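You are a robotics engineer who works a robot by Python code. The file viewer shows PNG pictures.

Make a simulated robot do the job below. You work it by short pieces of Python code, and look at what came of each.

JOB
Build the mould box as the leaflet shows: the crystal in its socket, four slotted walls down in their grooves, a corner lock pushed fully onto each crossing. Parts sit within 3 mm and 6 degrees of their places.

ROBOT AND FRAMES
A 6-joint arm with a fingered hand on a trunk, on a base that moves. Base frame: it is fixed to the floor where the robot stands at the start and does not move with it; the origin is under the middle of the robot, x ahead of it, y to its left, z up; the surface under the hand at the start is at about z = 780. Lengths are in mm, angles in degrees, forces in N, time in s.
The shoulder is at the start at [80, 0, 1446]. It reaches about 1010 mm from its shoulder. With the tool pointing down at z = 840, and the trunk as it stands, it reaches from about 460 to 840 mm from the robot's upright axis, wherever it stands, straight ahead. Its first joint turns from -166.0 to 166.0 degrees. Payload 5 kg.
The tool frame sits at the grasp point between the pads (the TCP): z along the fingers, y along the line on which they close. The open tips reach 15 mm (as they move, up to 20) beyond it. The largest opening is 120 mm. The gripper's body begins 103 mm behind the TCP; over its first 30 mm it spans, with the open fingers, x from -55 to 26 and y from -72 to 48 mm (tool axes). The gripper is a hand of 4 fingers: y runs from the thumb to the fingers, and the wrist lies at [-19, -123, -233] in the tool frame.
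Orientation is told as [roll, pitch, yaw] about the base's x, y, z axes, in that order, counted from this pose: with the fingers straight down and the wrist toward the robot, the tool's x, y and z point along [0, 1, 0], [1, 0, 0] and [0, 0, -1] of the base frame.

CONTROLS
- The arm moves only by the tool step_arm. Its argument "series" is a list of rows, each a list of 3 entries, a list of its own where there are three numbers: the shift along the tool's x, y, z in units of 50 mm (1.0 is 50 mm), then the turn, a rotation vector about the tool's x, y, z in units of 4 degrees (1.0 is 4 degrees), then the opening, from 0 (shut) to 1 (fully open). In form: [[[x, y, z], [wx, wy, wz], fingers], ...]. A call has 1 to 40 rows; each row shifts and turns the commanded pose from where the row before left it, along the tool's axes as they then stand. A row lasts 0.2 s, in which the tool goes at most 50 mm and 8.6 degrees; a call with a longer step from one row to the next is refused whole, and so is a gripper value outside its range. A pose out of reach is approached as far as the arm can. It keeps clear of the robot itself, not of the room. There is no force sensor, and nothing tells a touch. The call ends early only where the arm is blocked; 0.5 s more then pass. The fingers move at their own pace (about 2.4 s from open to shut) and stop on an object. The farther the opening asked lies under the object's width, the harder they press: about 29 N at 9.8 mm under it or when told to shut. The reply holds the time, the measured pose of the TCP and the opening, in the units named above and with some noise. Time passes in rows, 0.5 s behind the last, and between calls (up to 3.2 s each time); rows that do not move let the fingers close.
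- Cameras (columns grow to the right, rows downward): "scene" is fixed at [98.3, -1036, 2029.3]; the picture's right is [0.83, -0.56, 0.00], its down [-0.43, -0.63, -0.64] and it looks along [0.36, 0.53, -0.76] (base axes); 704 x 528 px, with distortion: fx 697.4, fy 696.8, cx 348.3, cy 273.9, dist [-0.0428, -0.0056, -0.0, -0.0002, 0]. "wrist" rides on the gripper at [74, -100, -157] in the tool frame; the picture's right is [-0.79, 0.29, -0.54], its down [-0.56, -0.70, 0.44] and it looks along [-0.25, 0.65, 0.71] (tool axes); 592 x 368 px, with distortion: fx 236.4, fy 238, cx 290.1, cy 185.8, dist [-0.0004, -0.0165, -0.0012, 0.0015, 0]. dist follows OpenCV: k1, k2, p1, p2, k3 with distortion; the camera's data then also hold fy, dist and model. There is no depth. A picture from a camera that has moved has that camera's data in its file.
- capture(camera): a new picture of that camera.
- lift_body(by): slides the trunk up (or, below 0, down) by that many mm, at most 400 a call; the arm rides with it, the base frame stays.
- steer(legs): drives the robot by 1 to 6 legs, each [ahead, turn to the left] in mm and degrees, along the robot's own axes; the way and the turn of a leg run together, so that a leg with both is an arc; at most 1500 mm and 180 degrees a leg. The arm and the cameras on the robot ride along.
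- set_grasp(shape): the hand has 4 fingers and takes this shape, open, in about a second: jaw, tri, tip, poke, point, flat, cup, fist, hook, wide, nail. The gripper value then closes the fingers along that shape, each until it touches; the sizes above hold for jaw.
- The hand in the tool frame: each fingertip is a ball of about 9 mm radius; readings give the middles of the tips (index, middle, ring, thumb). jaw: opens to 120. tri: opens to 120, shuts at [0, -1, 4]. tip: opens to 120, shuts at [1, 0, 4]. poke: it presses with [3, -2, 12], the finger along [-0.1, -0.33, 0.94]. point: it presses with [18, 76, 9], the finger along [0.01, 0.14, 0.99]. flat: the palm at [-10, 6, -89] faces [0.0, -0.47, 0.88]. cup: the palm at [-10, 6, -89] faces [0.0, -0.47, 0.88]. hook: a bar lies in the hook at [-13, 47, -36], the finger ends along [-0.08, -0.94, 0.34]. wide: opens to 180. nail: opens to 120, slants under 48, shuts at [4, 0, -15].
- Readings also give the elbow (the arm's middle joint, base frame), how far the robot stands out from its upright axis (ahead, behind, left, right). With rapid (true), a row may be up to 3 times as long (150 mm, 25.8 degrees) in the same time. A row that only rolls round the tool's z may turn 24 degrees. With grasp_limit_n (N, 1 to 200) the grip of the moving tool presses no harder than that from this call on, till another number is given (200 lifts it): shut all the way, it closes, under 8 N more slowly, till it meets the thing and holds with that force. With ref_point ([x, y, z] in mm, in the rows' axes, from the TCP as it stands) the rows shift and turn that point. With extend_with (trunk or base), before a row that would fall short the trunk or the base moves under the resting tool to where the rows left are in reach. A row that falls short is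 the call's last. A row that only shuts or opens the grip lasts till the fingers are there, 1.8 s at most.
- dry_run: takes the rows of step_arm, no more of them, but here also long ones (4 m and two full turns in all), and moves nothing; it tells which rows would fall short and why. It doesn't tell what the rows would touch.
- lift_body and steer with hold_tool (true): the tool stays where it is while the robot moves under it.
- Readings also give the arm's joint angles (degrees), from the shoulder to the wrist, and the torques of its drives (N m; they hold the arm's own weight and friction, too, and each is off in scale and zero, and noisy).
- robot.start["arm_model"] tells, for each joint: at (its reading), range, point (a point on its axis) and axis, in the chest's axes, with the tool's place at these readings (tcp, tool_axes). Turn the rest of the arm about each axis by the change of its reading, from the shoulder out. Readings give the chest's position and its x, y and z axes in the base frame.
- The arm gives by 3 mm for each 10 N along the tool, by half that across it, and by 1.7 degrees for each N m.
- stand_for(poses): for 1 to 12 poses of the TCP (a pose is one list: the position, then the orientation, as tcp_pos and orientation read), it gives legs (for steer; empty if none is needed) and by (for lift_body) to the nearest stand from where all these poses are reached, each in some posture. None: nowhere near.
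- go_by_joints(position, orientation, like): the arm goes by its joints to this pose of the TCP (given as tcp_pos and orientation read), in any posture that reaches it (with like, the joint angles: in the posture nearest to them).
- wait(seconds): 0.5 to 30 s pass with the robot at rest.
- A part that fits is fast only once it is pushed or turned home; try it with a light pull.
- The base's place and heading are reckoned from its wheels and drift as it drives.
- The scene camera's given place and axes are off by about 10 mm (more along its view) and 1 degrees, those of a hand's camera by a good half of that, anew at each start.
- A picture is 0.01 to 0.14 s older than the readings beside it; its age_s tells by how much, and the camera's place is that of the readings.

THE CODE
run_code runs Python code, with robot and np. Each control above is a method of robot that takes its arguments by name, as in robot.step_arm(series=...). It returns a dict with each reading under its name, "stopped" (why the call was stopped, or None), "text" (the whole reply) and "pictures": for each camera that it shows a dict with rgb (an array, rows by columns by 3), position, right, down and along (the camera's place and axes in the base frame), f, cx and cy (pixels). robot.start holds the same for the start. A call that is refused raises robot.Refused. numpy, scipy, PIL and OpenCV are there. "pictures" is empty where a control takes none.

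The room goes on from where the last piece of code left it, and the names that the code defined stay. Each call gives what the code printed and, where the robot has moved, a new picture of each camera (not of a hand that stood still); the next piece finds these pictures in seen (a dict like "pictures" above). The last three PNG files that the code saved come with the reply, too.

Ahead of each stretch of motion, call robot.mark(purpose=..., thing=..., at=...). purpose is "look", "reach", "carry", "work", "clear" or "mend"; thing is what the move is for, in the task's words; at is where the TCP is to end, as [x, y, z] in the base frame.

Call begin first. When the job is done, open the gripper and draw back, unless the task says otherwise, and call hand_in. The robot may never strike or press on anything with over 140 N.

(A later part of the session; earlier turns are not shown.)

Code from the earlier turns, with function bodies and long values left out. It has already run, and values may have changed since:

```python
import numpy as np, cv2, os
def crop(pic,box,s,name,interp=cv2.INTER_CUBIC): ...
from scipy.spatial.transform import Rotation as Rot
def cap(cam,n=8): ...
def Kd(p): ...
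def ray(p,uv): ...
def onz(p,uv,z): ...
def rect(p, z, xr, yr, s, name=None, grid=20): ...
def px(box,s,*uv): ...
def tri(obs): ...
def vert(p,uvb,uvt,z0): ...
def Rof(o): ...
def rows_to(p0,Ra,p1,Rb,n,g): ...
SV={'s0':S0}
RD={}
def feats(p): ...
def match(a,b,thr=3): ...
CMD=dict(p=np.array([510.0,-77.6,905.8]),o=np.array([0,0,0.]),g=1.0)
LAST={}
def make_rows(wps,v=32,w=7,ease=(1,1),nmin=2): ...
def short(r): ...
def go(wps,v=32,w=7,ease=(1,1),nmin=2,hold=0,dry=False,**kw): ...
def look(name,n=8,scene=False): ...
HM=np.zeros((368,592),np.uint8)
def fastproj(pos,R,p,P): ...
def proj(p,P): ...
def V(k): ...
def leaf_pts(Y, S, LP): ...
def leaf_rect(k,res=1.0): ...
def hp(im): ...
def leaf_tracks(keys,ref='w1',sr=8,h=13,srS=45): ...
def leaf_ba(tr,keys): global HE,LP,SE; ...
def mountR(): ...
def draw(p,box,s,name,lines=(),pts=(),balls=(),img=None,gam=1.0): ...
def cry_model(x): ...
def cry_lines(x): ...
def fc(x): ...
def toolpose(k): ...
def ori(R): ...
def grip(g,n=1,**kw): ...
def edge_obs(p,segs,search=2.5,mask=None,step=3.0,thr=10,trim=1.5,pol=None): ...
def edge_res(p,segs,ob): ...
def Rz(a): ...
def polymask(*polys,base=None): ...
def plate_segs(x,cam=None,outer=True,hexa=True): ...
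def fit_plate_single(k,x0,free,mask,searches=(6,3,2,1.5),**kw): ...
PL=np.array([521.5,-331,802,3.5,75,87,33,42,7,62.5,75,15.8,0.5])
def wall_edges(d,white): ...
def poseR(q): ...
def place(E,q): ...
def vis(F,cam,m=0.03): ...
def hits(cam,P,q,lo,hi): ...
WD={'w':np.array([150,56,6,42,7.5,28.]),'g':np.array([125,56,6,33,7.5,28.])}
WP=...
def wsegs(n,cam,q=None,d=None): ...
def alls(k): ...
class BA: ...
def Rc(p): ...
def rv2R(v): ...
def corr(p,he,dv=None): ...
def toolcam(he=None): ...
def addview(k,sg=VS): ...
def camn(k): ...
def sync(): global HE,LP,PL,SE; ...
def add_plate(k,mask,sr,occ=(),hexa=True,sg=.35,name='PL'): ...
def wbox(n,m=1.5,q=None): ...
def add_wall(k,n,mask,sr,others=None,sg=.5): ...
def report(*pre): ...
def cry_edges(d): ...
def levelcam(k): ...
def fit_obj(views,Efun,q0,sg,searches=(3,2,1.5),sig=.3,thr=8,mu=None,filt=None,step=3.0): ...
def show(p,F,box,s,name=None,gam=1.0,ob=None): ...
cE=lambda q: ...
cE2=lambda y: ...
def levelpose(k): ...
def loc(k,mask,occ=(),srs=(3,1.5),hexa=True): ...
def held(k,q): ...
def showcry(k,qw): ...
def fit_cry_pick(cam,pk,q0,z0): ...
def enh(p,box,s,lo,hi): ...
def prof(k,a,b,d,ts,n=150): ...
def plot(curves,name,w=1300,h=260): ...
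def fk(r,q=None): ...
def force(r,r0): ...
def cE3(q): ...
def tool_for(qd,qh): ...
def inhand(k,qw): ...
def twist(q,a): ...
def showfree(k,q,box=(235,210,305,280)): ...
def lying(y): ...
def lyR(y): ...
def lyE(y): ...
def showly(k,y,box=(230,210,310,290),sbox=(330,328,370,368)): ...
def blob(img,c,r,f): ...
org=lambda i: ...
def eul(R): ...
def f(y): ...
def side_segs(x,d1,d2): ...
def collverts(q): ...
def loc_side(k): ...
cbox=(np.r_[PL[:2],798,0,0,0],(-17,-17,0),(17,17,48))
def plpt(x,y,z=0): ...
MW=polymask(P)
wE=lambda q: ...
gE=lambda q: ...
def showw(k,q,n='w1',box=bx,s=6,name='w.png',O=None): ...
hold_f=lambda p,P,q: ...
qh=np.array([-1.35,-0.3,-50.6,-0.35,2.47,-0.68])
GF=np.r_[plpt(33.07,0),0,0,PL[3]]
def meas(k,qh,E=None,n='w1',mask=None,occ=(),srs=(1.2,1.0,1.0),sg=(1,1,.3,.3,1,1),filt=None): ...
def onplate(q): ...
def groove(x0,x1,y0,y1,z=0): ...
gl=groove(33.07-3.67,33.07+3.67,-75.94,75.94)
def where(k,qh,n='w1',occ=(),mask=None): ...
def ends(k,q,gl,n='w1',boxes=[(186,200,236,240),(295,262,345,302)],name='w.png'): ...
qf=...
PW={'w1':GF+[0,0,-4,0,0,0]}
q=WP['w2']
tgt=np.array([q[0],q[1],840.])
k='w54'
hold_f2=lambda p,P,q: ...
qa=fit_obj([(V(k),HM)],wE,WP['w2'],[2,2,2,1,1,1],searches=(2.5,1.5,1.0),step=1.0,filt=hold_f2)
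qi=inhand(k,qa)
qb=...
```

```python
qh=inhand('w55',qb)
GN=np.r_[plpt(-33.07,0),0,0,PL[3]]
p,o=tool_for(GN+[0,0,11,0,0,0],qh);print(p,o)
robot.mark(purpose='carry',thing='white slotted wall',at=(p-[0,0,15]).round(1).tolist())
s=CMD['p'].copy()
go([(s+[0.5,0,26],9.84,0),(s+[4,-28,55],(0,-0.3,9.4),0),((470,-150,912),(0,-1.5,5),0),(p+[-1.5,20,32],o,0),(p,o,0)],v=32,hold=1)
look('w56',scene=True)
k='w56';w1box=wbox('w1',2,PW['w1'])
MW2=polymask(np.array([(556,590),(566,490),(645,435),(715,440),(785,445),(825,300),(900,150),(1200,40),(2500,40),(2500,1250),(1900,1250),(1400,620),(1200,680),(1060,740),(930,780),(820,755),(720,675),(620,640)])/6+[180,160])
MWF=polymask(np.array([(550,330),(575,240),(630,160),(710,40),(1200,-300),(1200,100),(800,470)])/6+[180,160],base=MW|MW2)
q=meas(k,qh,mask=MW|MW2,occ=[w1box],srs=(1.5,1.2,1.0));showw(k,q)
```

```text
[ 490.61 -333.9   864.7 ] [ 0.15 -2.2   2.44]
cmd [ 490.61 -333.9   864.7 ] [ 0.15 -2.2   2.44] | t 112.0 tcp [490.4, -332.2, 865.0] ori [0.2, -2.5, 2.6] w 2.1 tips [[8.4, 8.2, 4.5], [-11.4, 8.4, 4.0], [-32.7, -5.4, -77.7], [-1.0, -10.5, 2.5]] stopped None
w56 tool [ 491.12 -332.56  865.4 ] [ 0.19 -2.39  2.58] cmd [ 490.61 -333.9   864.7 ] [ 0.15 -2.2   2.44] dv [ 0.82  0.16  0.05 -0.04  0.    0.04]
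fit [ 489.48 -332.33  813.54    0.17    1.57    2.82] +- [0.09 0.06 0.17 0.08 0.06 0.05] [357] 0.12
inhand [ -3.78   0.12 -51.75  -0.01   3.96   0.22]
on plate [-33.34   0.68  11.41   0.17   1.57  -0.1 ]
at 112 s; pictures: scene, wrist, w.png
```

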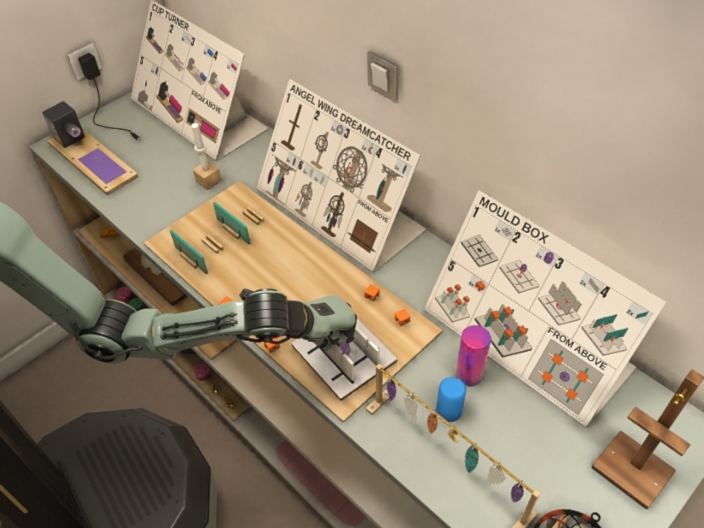

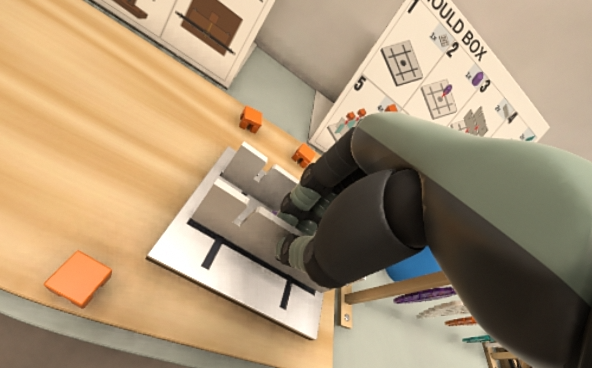

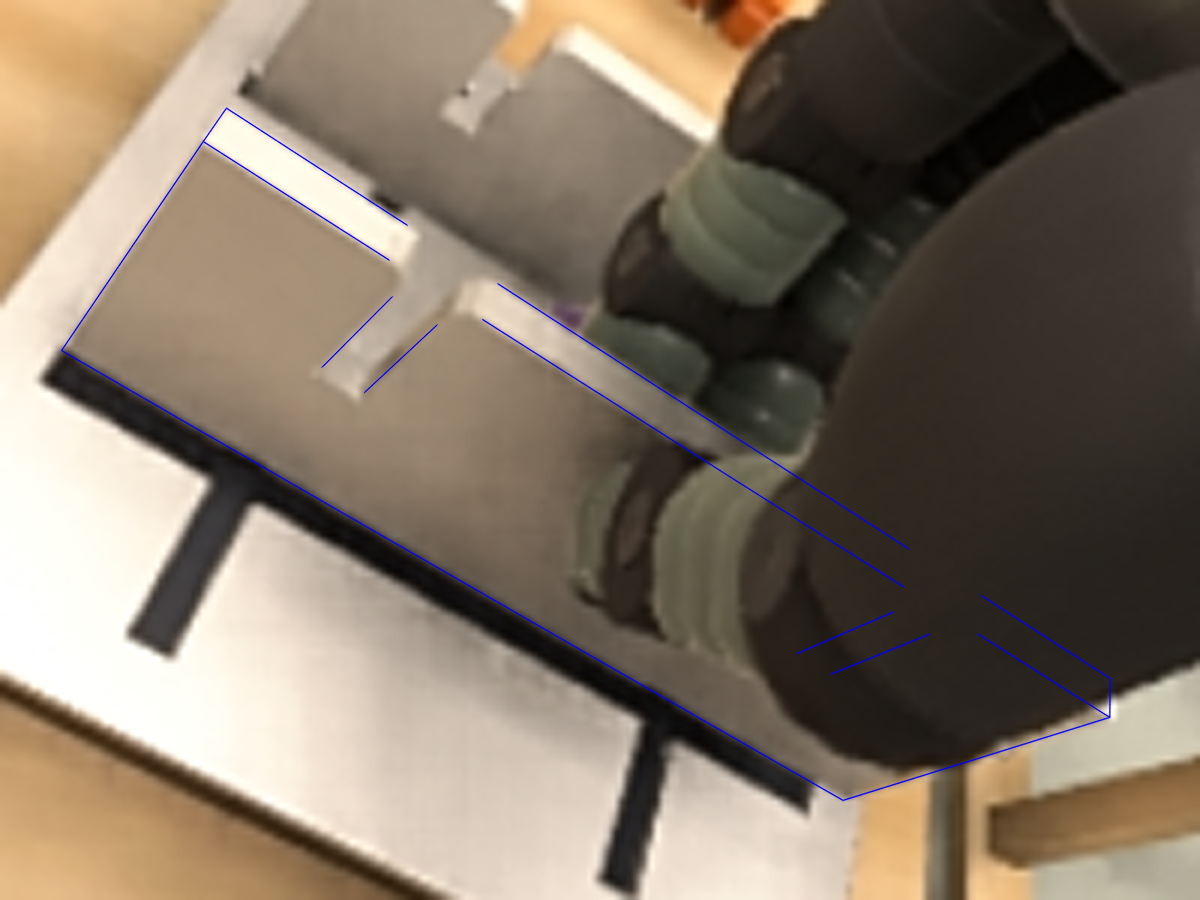

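```python
qh=inhand(k,q)+[0.2,0,0,0,-0.2,0]
def corrmove(k,qd,qh,gain=1.0):
    p,o=tool_for(qd,qh);pa,RL=levelpose(k);oa=Rot.from_matrix(RL).as_euler('xyz',degrees=True)
    return CMD['p']+gain*(p-pa),CMD['o']+gain*(o-oa)
p,o=tool_for(GN+[0,0,2.3,0,0,0],qh);p2,o2=corrmove(k,GN+[0,0,2.3,0,0,0],qh);print(p,o,p2,o2)
go([((p+p2)/2,(o+o2)/2,0)],v=5,w=1,hold=1)
look('w57');q=where('w57',qh,occ=[w1box])
gl=groove(-33.07-3.67,-33.07+3.67,-75.94,75.94)
ends('w57',q,gl,boxes=[(183,202,233,242),(293,264,343,304)])
```

```text
[ 490.   -333.15  856.33] [ 0.02 -3.76  2.7 ] [ 489.5  -334.5   855.63] [-0.01 -3.57  2.56]
cmd [ 489.75 -333.82  855.98] [ 0.01 -3.67  2.63] | t 113.2 tcp [487.3, -333.7, 855.8] ori [0.0, -3.3, 2.6] w 2.1 tips [[8.4, 8.2, 4.5], [-11.4, 8.4, 4.0], [-32.7, -5.4, -77.7], [-1.0, -10.5, 2.5]] stopped None
w57 tool [ 488.14 -334.01  855.55] [ 0.01 -3.3   2.6 ] cmd [ 489.75 -333.82  855.98] [ 0.01 -3.67  2.63] dv [-0.71  0.06  0.25 -0.    0.06 -0.05]
on plate [-35.38  -0.78   1.52  -0.01   0.46  -0.11]
at 113 s; pictures: scene, wrist, w.png
```

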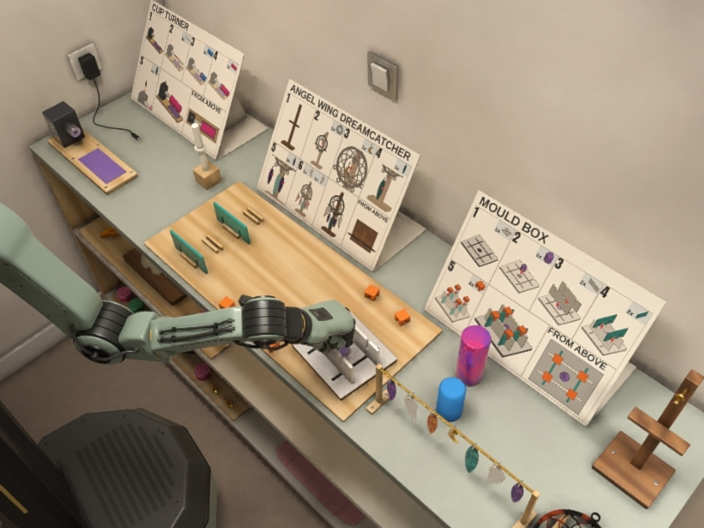

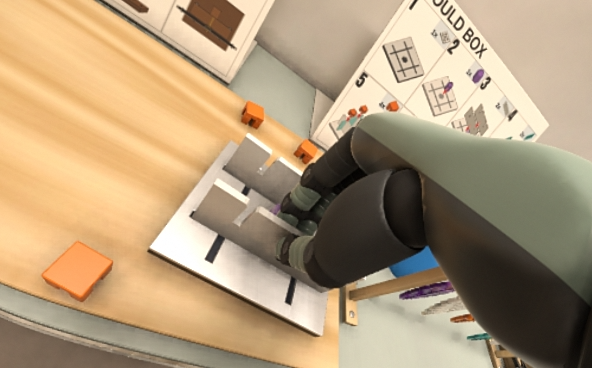

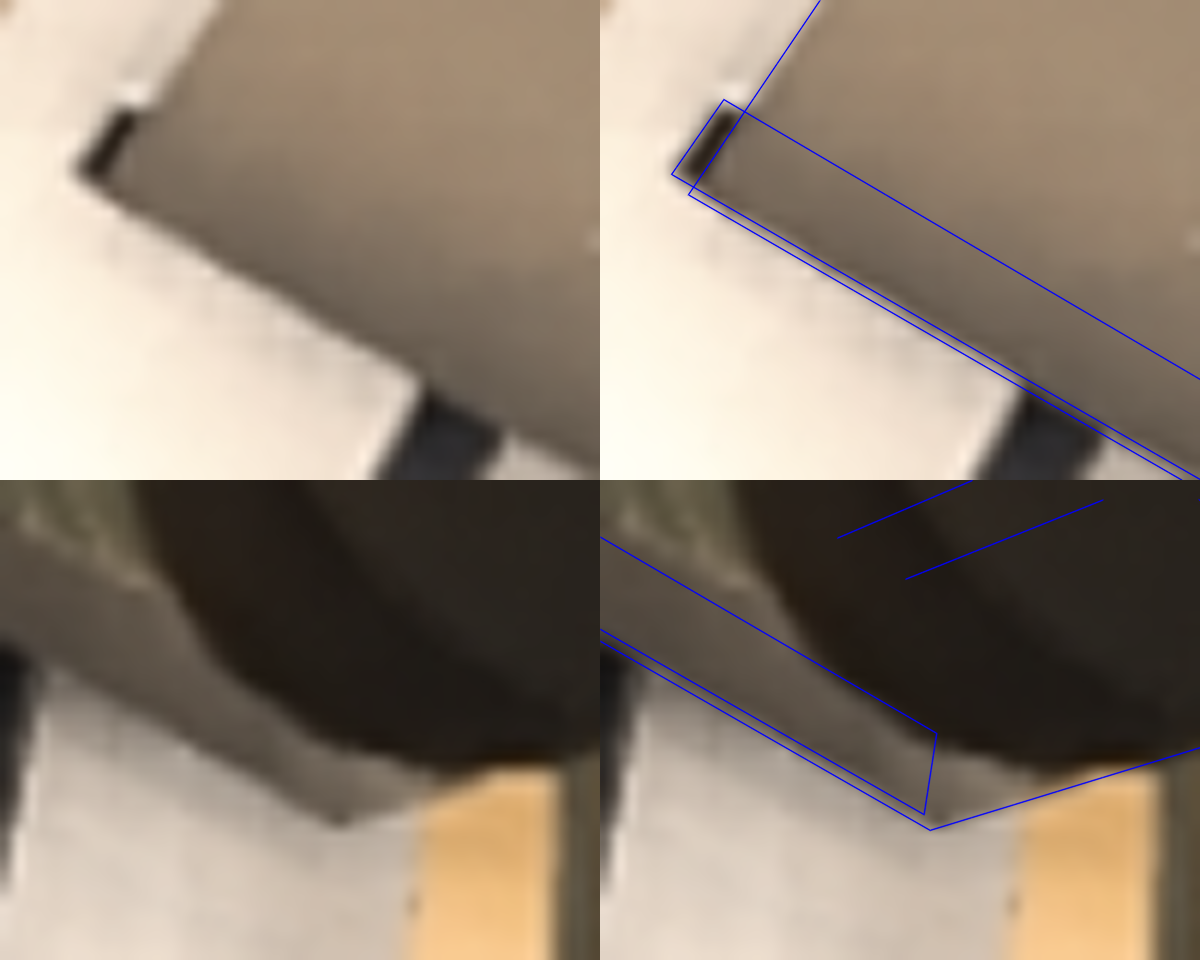

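```python
go([(CMD['p']+[2.2,0.8,-0.2],CMD['o']+[0,0,0.1],0)],nmin=2,v=8)
look('w58');q=where('w58',qh,occ=[w1box])
ends('w58',q,gl,boxes=[(183,202,233,242),(293,264,343,304)])
```

```text
cmd [ 491.95 -333.02  855.78] [ 0.01 -3.67  2.73] | t 114.1 tcp [491.7, -332.4, 855.1] ori [0.0, -3.3, 2.6] w 2.1 tips [[8.4, 8.2, 4.5], [-11.4, 8.4, 4.0], [-32.7, -5.4, -77.7], [-1.0, -10.5, 2.5]] stopped None
w58 tool [ 490.7  -333.28  855.35] [ 0.04 -3.36  2.64] cmd [ 491.95 -333.02  855.78] [ 0.01 -3.67  2.73] dv [-0.06 -0.28  1.09 -0.06 -0.01 -0.01]
on plate [-32.75  -0.17   1.34   0.02   0.4   -0.06]
at 114 s; pictures: scene, wrist, w.png
```

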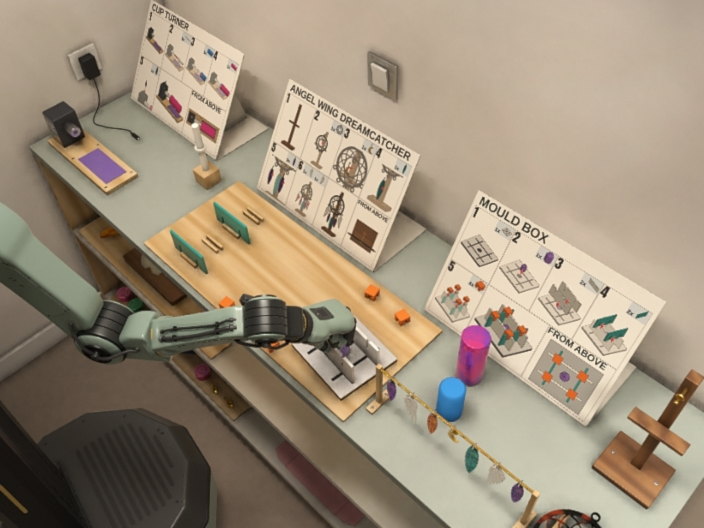

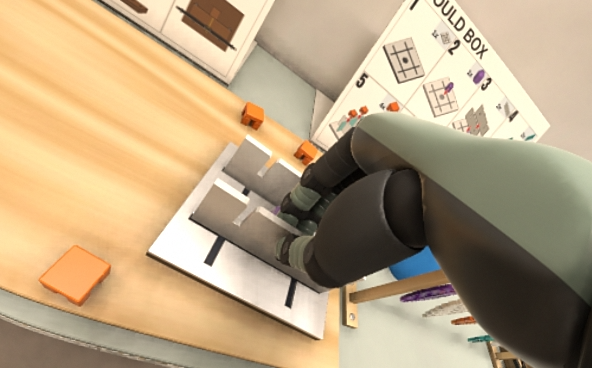

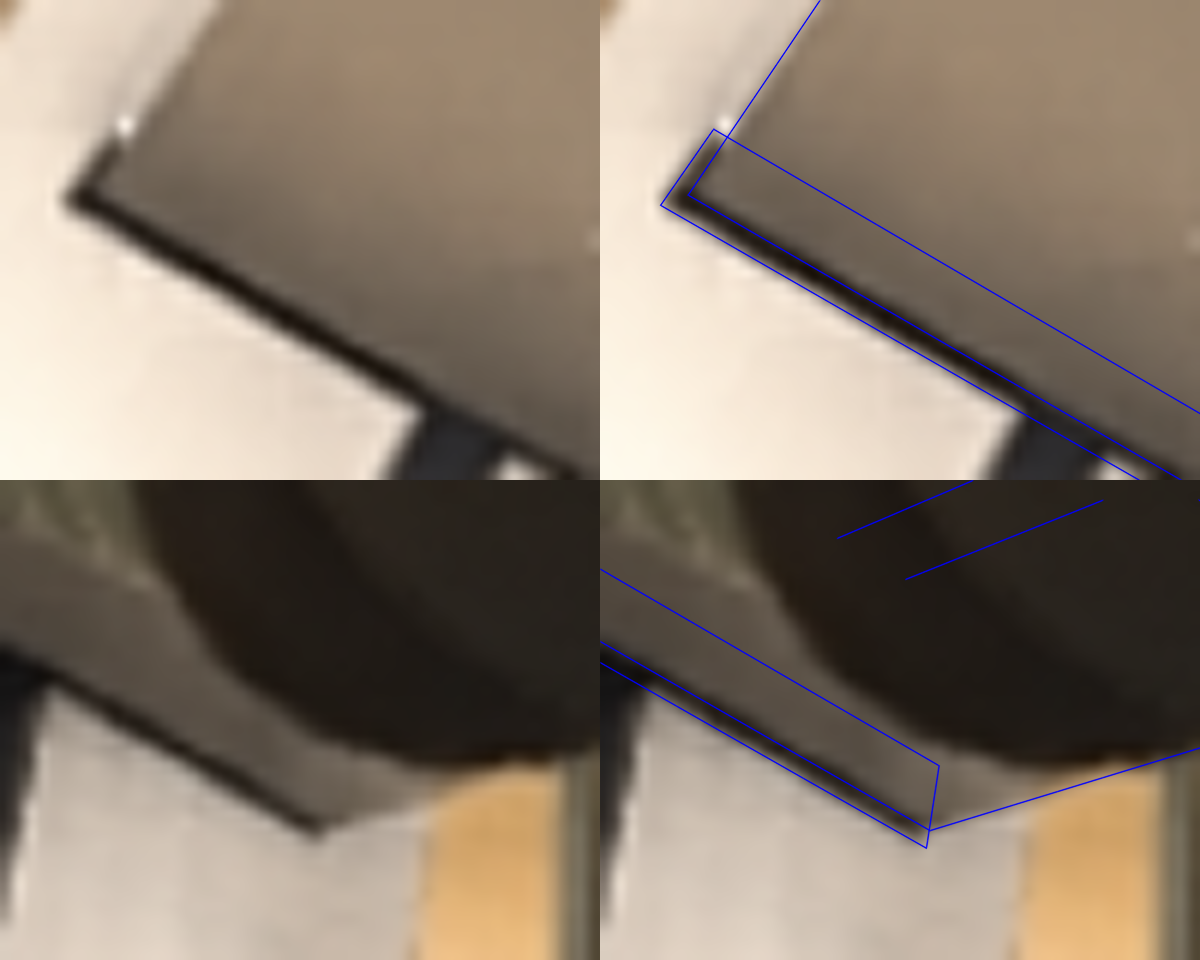

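```python
go([(CMD['p']+[-0.6,-0.1,-8.5],CMD['o'],0)],nmin=4,v=4)
look('w59',scene=True);print('F',force(LAST['r'],RD['w58']))
q=where('w59',qh,occ=[w1box])
ends('w59',q,gl,boxes=[(183,202,233,242),(293,264,343,304)]);showw('w59',q,name='w2.png')
```

```text
cmd [ 491.35 -333.12  847.28] [ 0.01 -3.67  2.73] | t 115.0 tcp [490.7, -332.8, 851.4] ori [-0.3, -3.5, 2.6] w 1.9 tips [[8.4, 8.2, 4.5], [-11.4, 8.4, 4.0], [-32.7, -5.4, -77.7], [-1.0, -10.5, 2.5]] stopped None
F [0.5  1.61 7.93]
w59 tool [ 490.88 -333.6   851.84] [-0.13 -3.44  2.63] cmd [ 491.35 -333.12  847.28] [ 0.01 -3.67  2.73] dv [ 0.33 -0.32 -0.48 -0.    0.    0.02]
on plate [-32.52  -0.66  -2.17  -0.15   0.33  -0.08]
at 115 s; pictures: scene, wrist, w.png, w2.png
```

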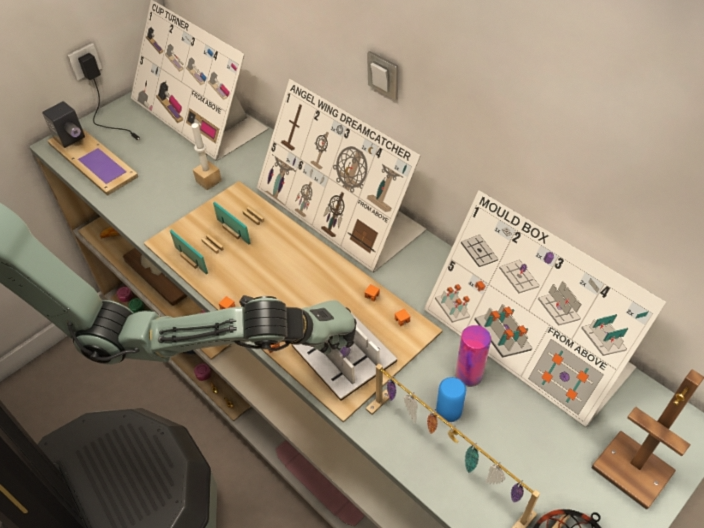

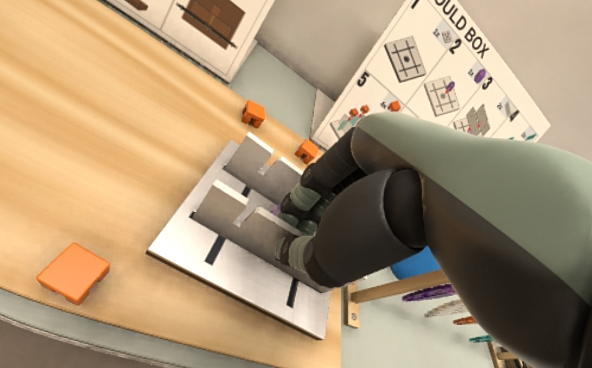

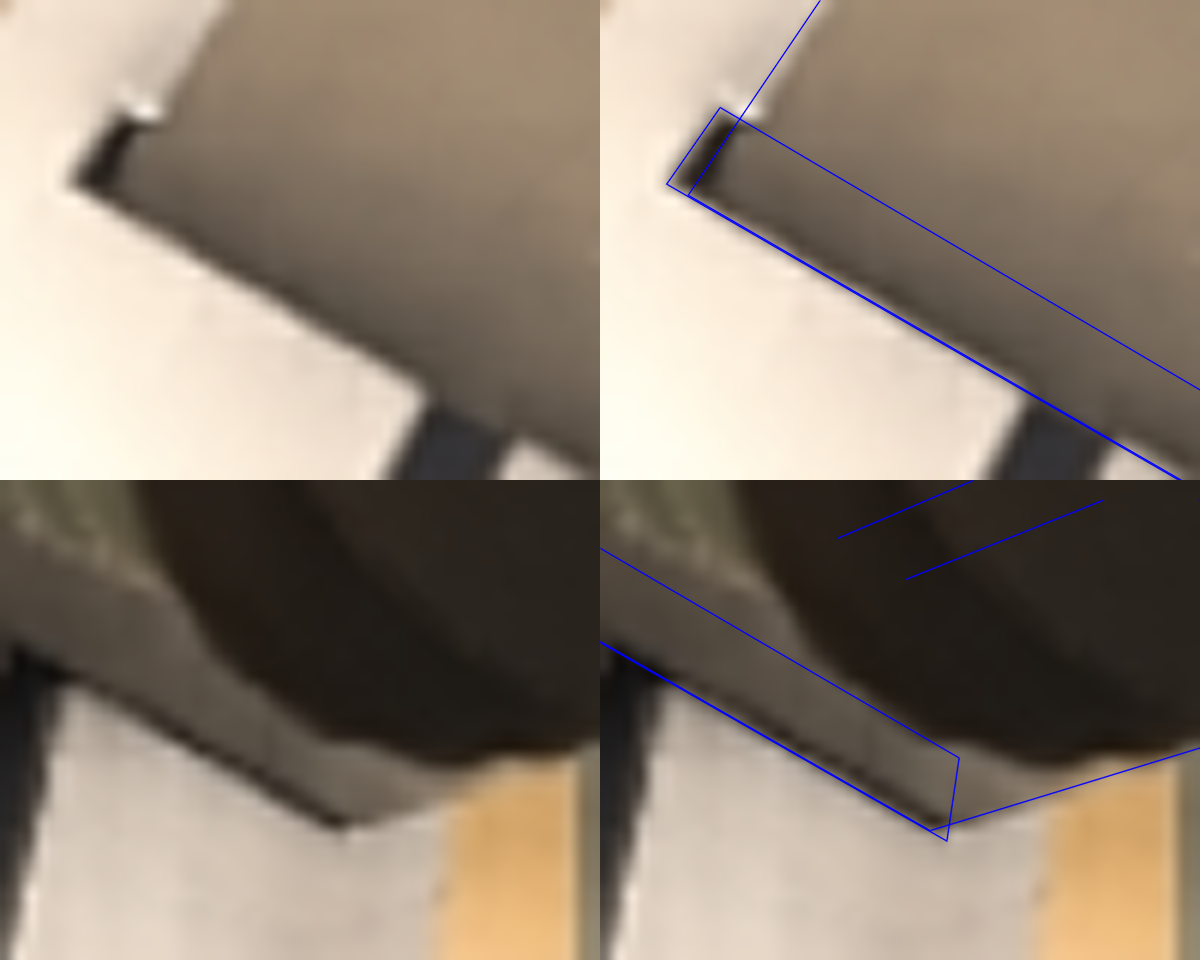

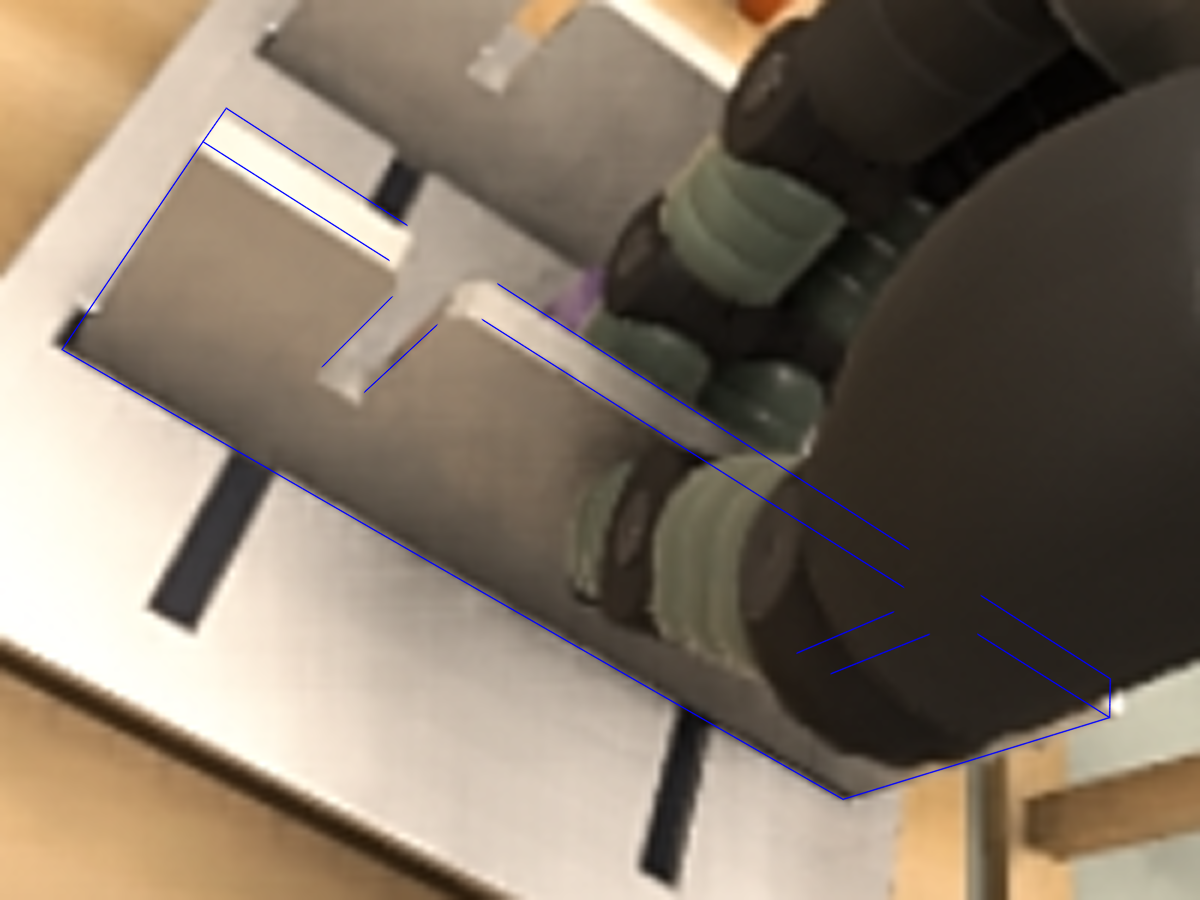

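```python
k='w59'
nb=[i for i,e in enumerate(wall_edges(WD['w'],True)) if max(e[0][2],e[1][2])>1]
qf=fit_obj([(V(k),MW|MW2),(V('S:'+k),np.zeros((528,704),np.uint8))][:1],lambda q:wE(q)[nb],q+[0,-1.3,0,-1.4,0,0],[1,1,1,1,.5,.5],searches=(2,1.2,1.0),step=1.0);print(onplate(qf),inhand(k,qf))
def corners(q,L=149.72,T=6.05):
    R=poseR(q)
    for y in(L/2,-L/2): print(y,onplate(np.r_[q[:3]+R@[0,y,0],q[3:]])[:3])
corners(qf)
ends(k,qf,gl,boxes=[(183,202,233,242),(303,269,353,309)])
draw(V('S:'+k),(310,330,380,400),14,'s.png',lines=wsegs('w1',V('S:'+k)['position'],qf));crop(SV[k],(310,330,380,400),14,'s2.png')
```

```text
fit [ 490.49 -334.75  800.49   -1.61   -0.      2.81] +- [0.18 0.07 0.29 0.1  0.29 0.08] [203] 0.08
[-32.49  -1.8   -1.65  -1.61  -0.    -0.11] [ -3.52  -1.02 -51.24  -1.47   3.44   0.19]
74.86 [-32.35  73.03  -3.74]
-74.86 [-32.64 -76.63   0.45]
at 115 s; pictures: w.png, s.png, s2.png
```

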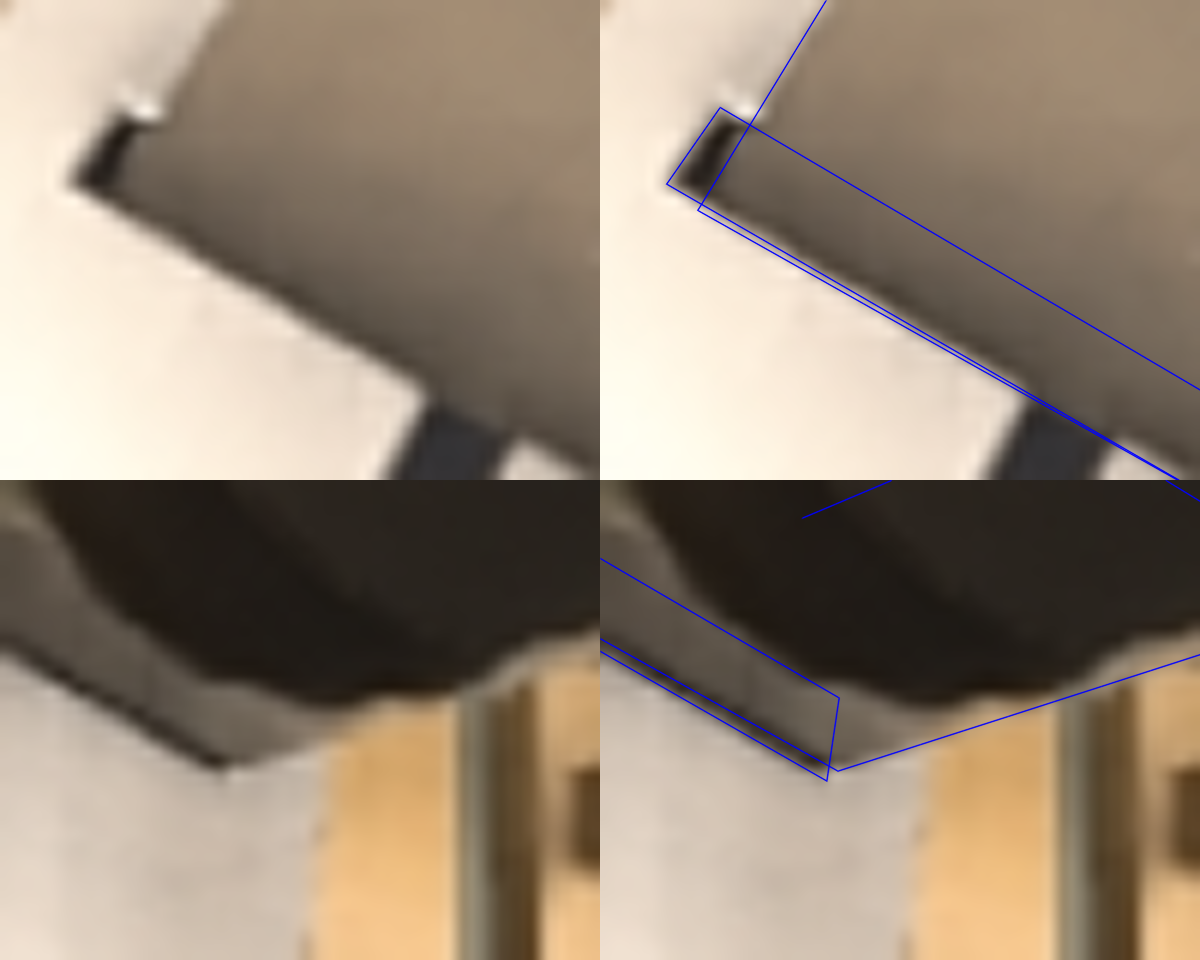

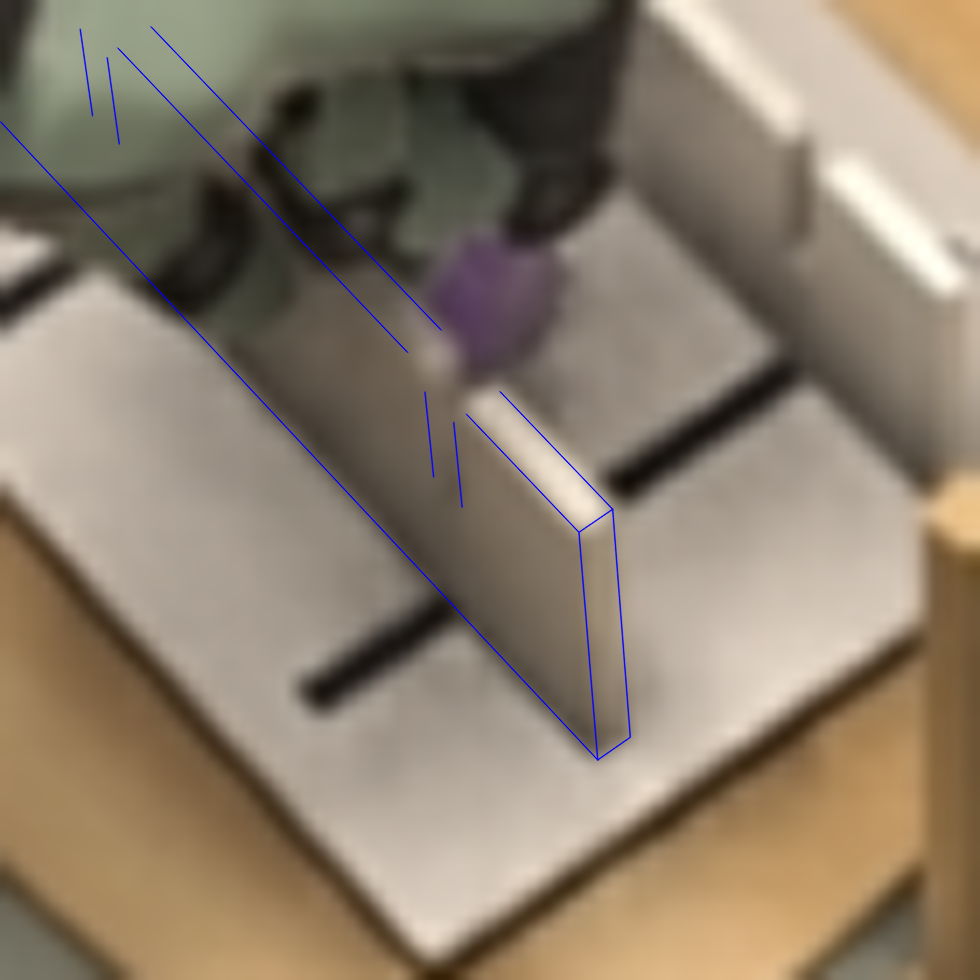

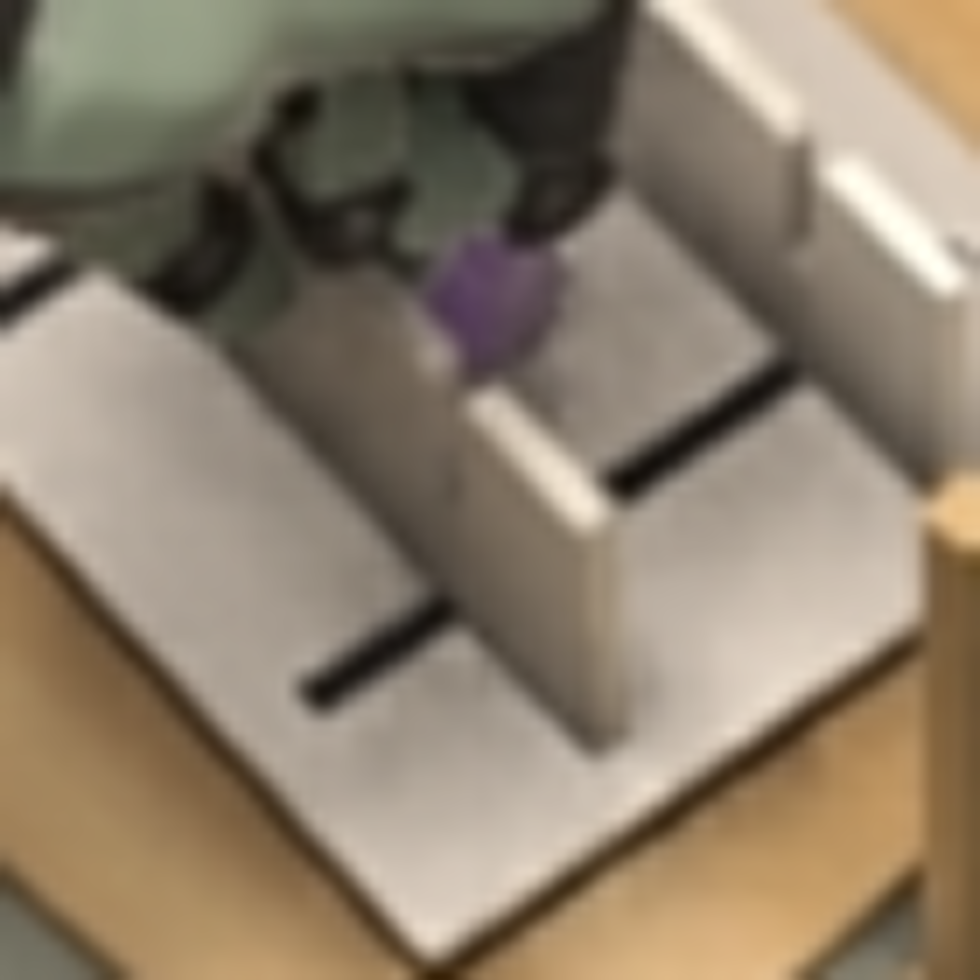

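```python
c=CMD['p'].copy()
go([(c+[-0.3,0.5,4.8],CMD['o'],0),(c+[-0.6,2.1,5.0],CMD['o'],0),(c+[-0.6,1.8,-2.0],CMD['o'],0)],v=2.6)
look('w60',scene=True);print('F',force(LAST['r'],RD['w58']))
k='w60';q=where(k,qh,occ=[w1box])
qf=fit_obj([(V(k),MW|MW2)],lambda q:wE(q)[nb],q,[1,1,1,1,.5,.5],searches=(2.5,1.5,1.0),step=1.0);print(onplate(qf),inhand(k,qf));corners(qf)
ends(k,qf,gl,boxes=[(183,202,233,242),(303,269,353,309)]);showw(k,qf,name='w2.png')
```

```text
cmd [ 490.75 -331.32  845.28] [ 0.01 -3.67  2.73] | t 116.9 tcp [490.0, -333.8, 850.2] ori [-0.2, -3.5, 2.6] w 1.5 tips [[10.3, 8.5, 4.0], [-9.5, 7.3, 4.5], [-32.7, -5.4, -77.7], [0.0, -10.5, 2.6]] stopped None
F [-2.15  0.54 10.31]
w60 tool [ 490.37 -333.21  849.75] [-0.03 -3.64  2.62] cmd [ 490.75 -331.32  845.28] [ 0.01 -3.67  2.73] dv [ 1.01  0.9   0.07  0.06 -0.04 -0.03]
on plate [-32.78  -0.15  -4.22  -0.06   0.13  -0.08]
fit [ 489.78 -332.24  799.06    0.14   -0.57    3.36] +- [0.21 0.09 0.29 0.11 0.3  0.09] [212] 0.1
[-33.03   0.75  -3.05   0.14  -0.57   0.44] [ -3.76   1.03 -50.56   0.22   3.06   0.74]
74.86 [-33.6   75.61  -2.86]
-74.86 [-32.45 -74.1   -3.23]
at 117 s; pictures: scene, wrist, w.png, w2.png
```

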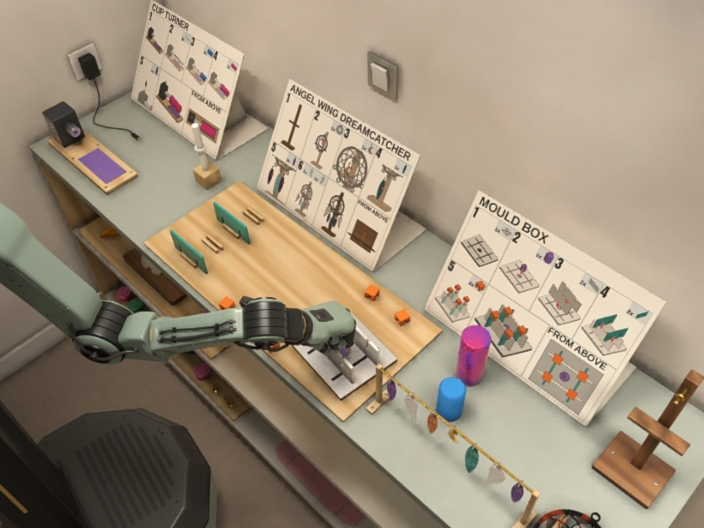

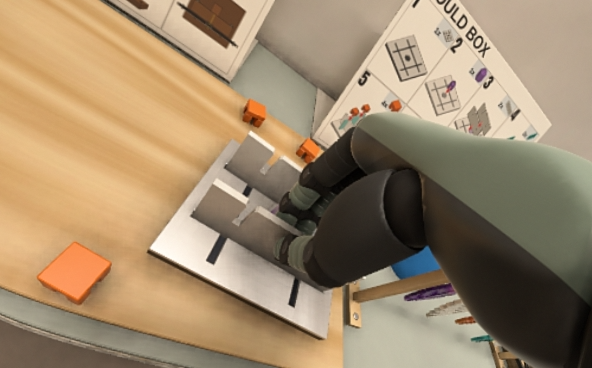

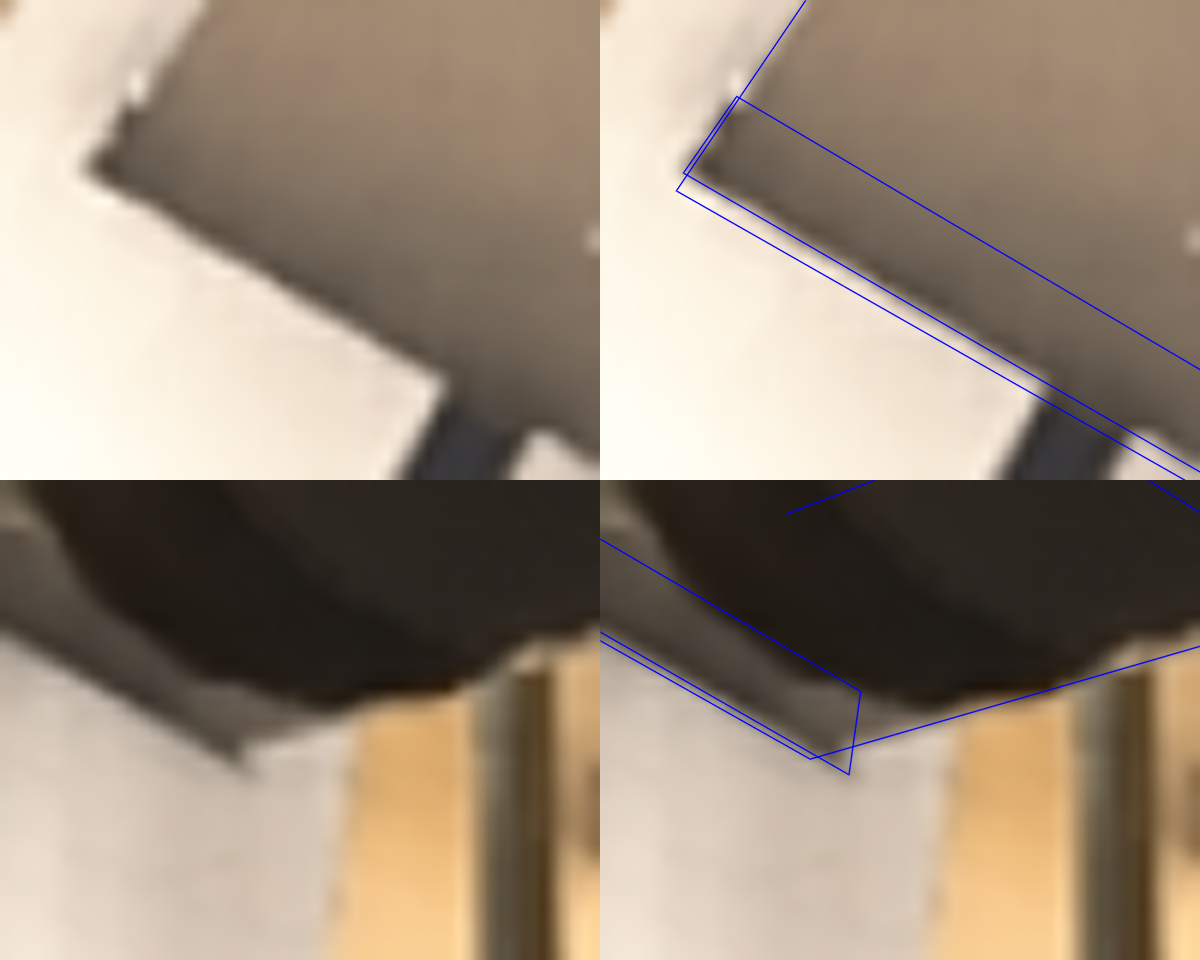

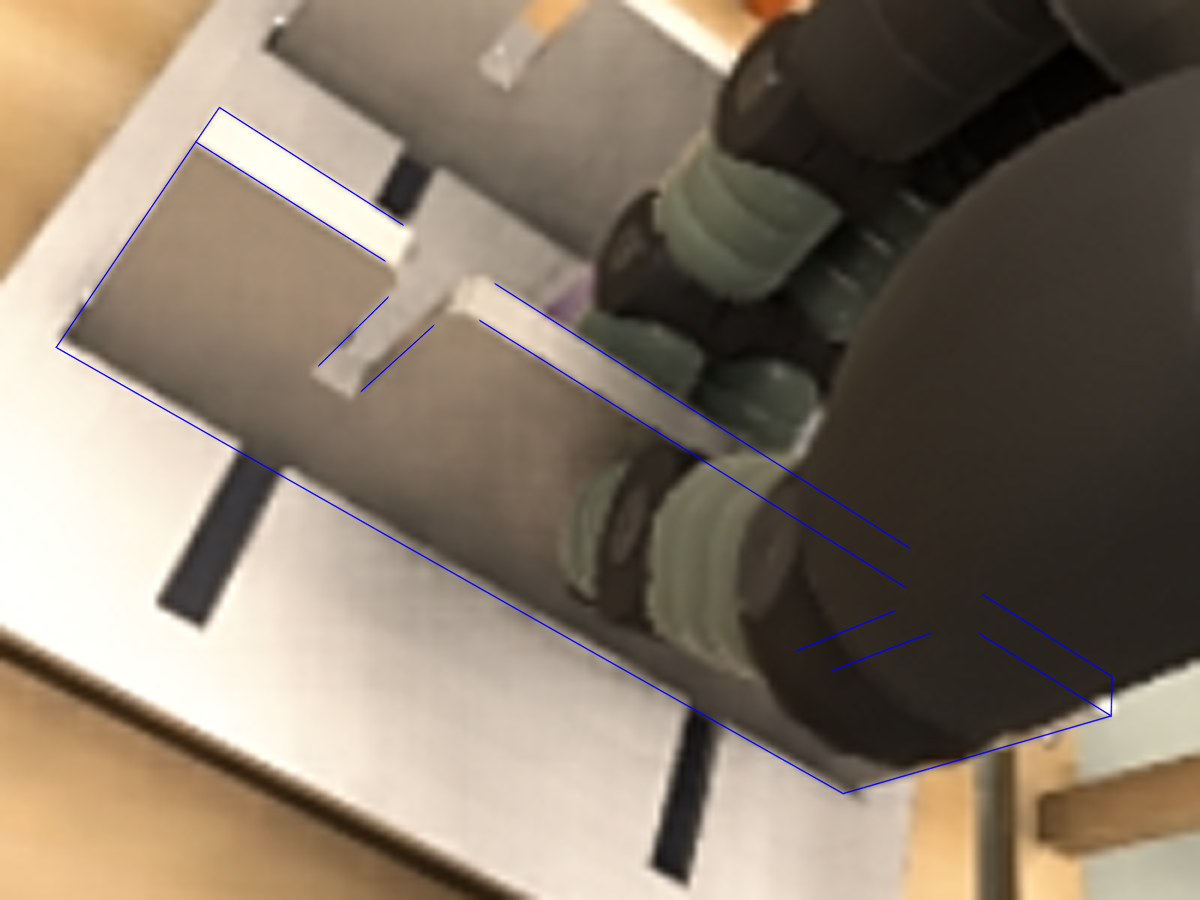

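```python
robot.mark(purpose='clear',thing='white slotted wall',at=[490.5,-332,886])
go([((490.6,-333.6,849.3),CMD['o'],0)],nmin=1,v=5,ease=(0,0))
grip(0.115)
go([((490.6,-333.6,866),CMD['o'],0.13),((490.6,-332,886),(0,-3,3),0.2)],v=14,ease=(1,0))
look('w61',scene=True)
k='w61';PW['w2']=GN+[0,0,-4,0,0,0]
occW=[cbox,wbox('w1',2,PW['w1']),wbox('w2',2,PW['w2'])]
loc(k,HM,occ=occW,hexa=False)
def seated(q): # x,y,pitch,yaw free; on the floor
    return q
f1=lambda p,P,q:~hits(p['position'],P,*wbox('w2',1.5,PW['w2']))
for n in ['w2','w1']:
    PW[n]=fit_obj([(V(k),HM)],lambda q:wE(q)[nb],PW[n],[.5,1,.1,.05,.3,.3],searches=(2,1.2,1.0),step=1.0,filt=f1 if n=='w1' else None);print(n,onplate(PW[n]))
L=np.concatenate([wsegs('w1',V(k)['position'],PW[n]) for n in PW])
draw(V(k),(130,130,380,350),5,'w.png',lines=L)
crop(SV[k],(285,290,405,410),8,'s.png')
```

```text
cmd [ 490.6 -333.6  849.3] [ 0.01 -3.67  2.73] | t 117.4 tcp [489.4, -332.8, 849.6] ori [0.0, -3.5, 2.7] w 1.5 tips [[10.3, 8.5, 4.0], [-9.5, 7.3, 4.5], [-32.7, -5.4, -77.7], [0.0, -10.5, 2.6]] stopped None
t 118.9 tcp [489.1, -334.5, 848.9] ori [0.0, -3.4, 2.6] w 14.8 tips [[11.2, 15.8, 5.1], [-11.6, 16.1, 4.0], [-33.0, -7.3, -65.9], [0.1, -17.3, 3.0]] stopped None
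cmd [ 490.6 -332.   886. ] [ 0. -3.  3.] | t 120.1 tcp [489.2, -332.3, 885.7] ori [0.2, -3.1, 3.0] w 23.7 tips [[12.0, 20.4, 5.1], [-10.5, 21.2, 4.3], [-33.0, -7.6, -64.7], [-0.6, -22.3, 4.1]] stopped None
w61 tool [ 489.73 -332.56  885.38] [ 0.29 -3.02  3.06] cmd [ 490.6 -332.   886. ] [ 0. -3.  3.] dv [ 0.08 -0.13  0.28 -0.   -0.02 -0.01]
fit [ 490.01 -332.45  798.16    0.01   -0.1     3.1 ] +- [0.27 0.06 0.1  0.05 0.24 0.1 ] [132] 0.09
w2 [-32.81   0.52  -3.94   0.01  -0.1    0.19]
fit [ 556.43 -329.55  798.18    0.01   -0.09    2.78] +- [0.28 0.06 0.1  0.05 0.25 0.13] [137] 0.11
w1 [33.67  0.03 -3.92  0.01 -0.09 -0.14]
at 120 s; pictures: scene, wrist, w.png, s.png
```

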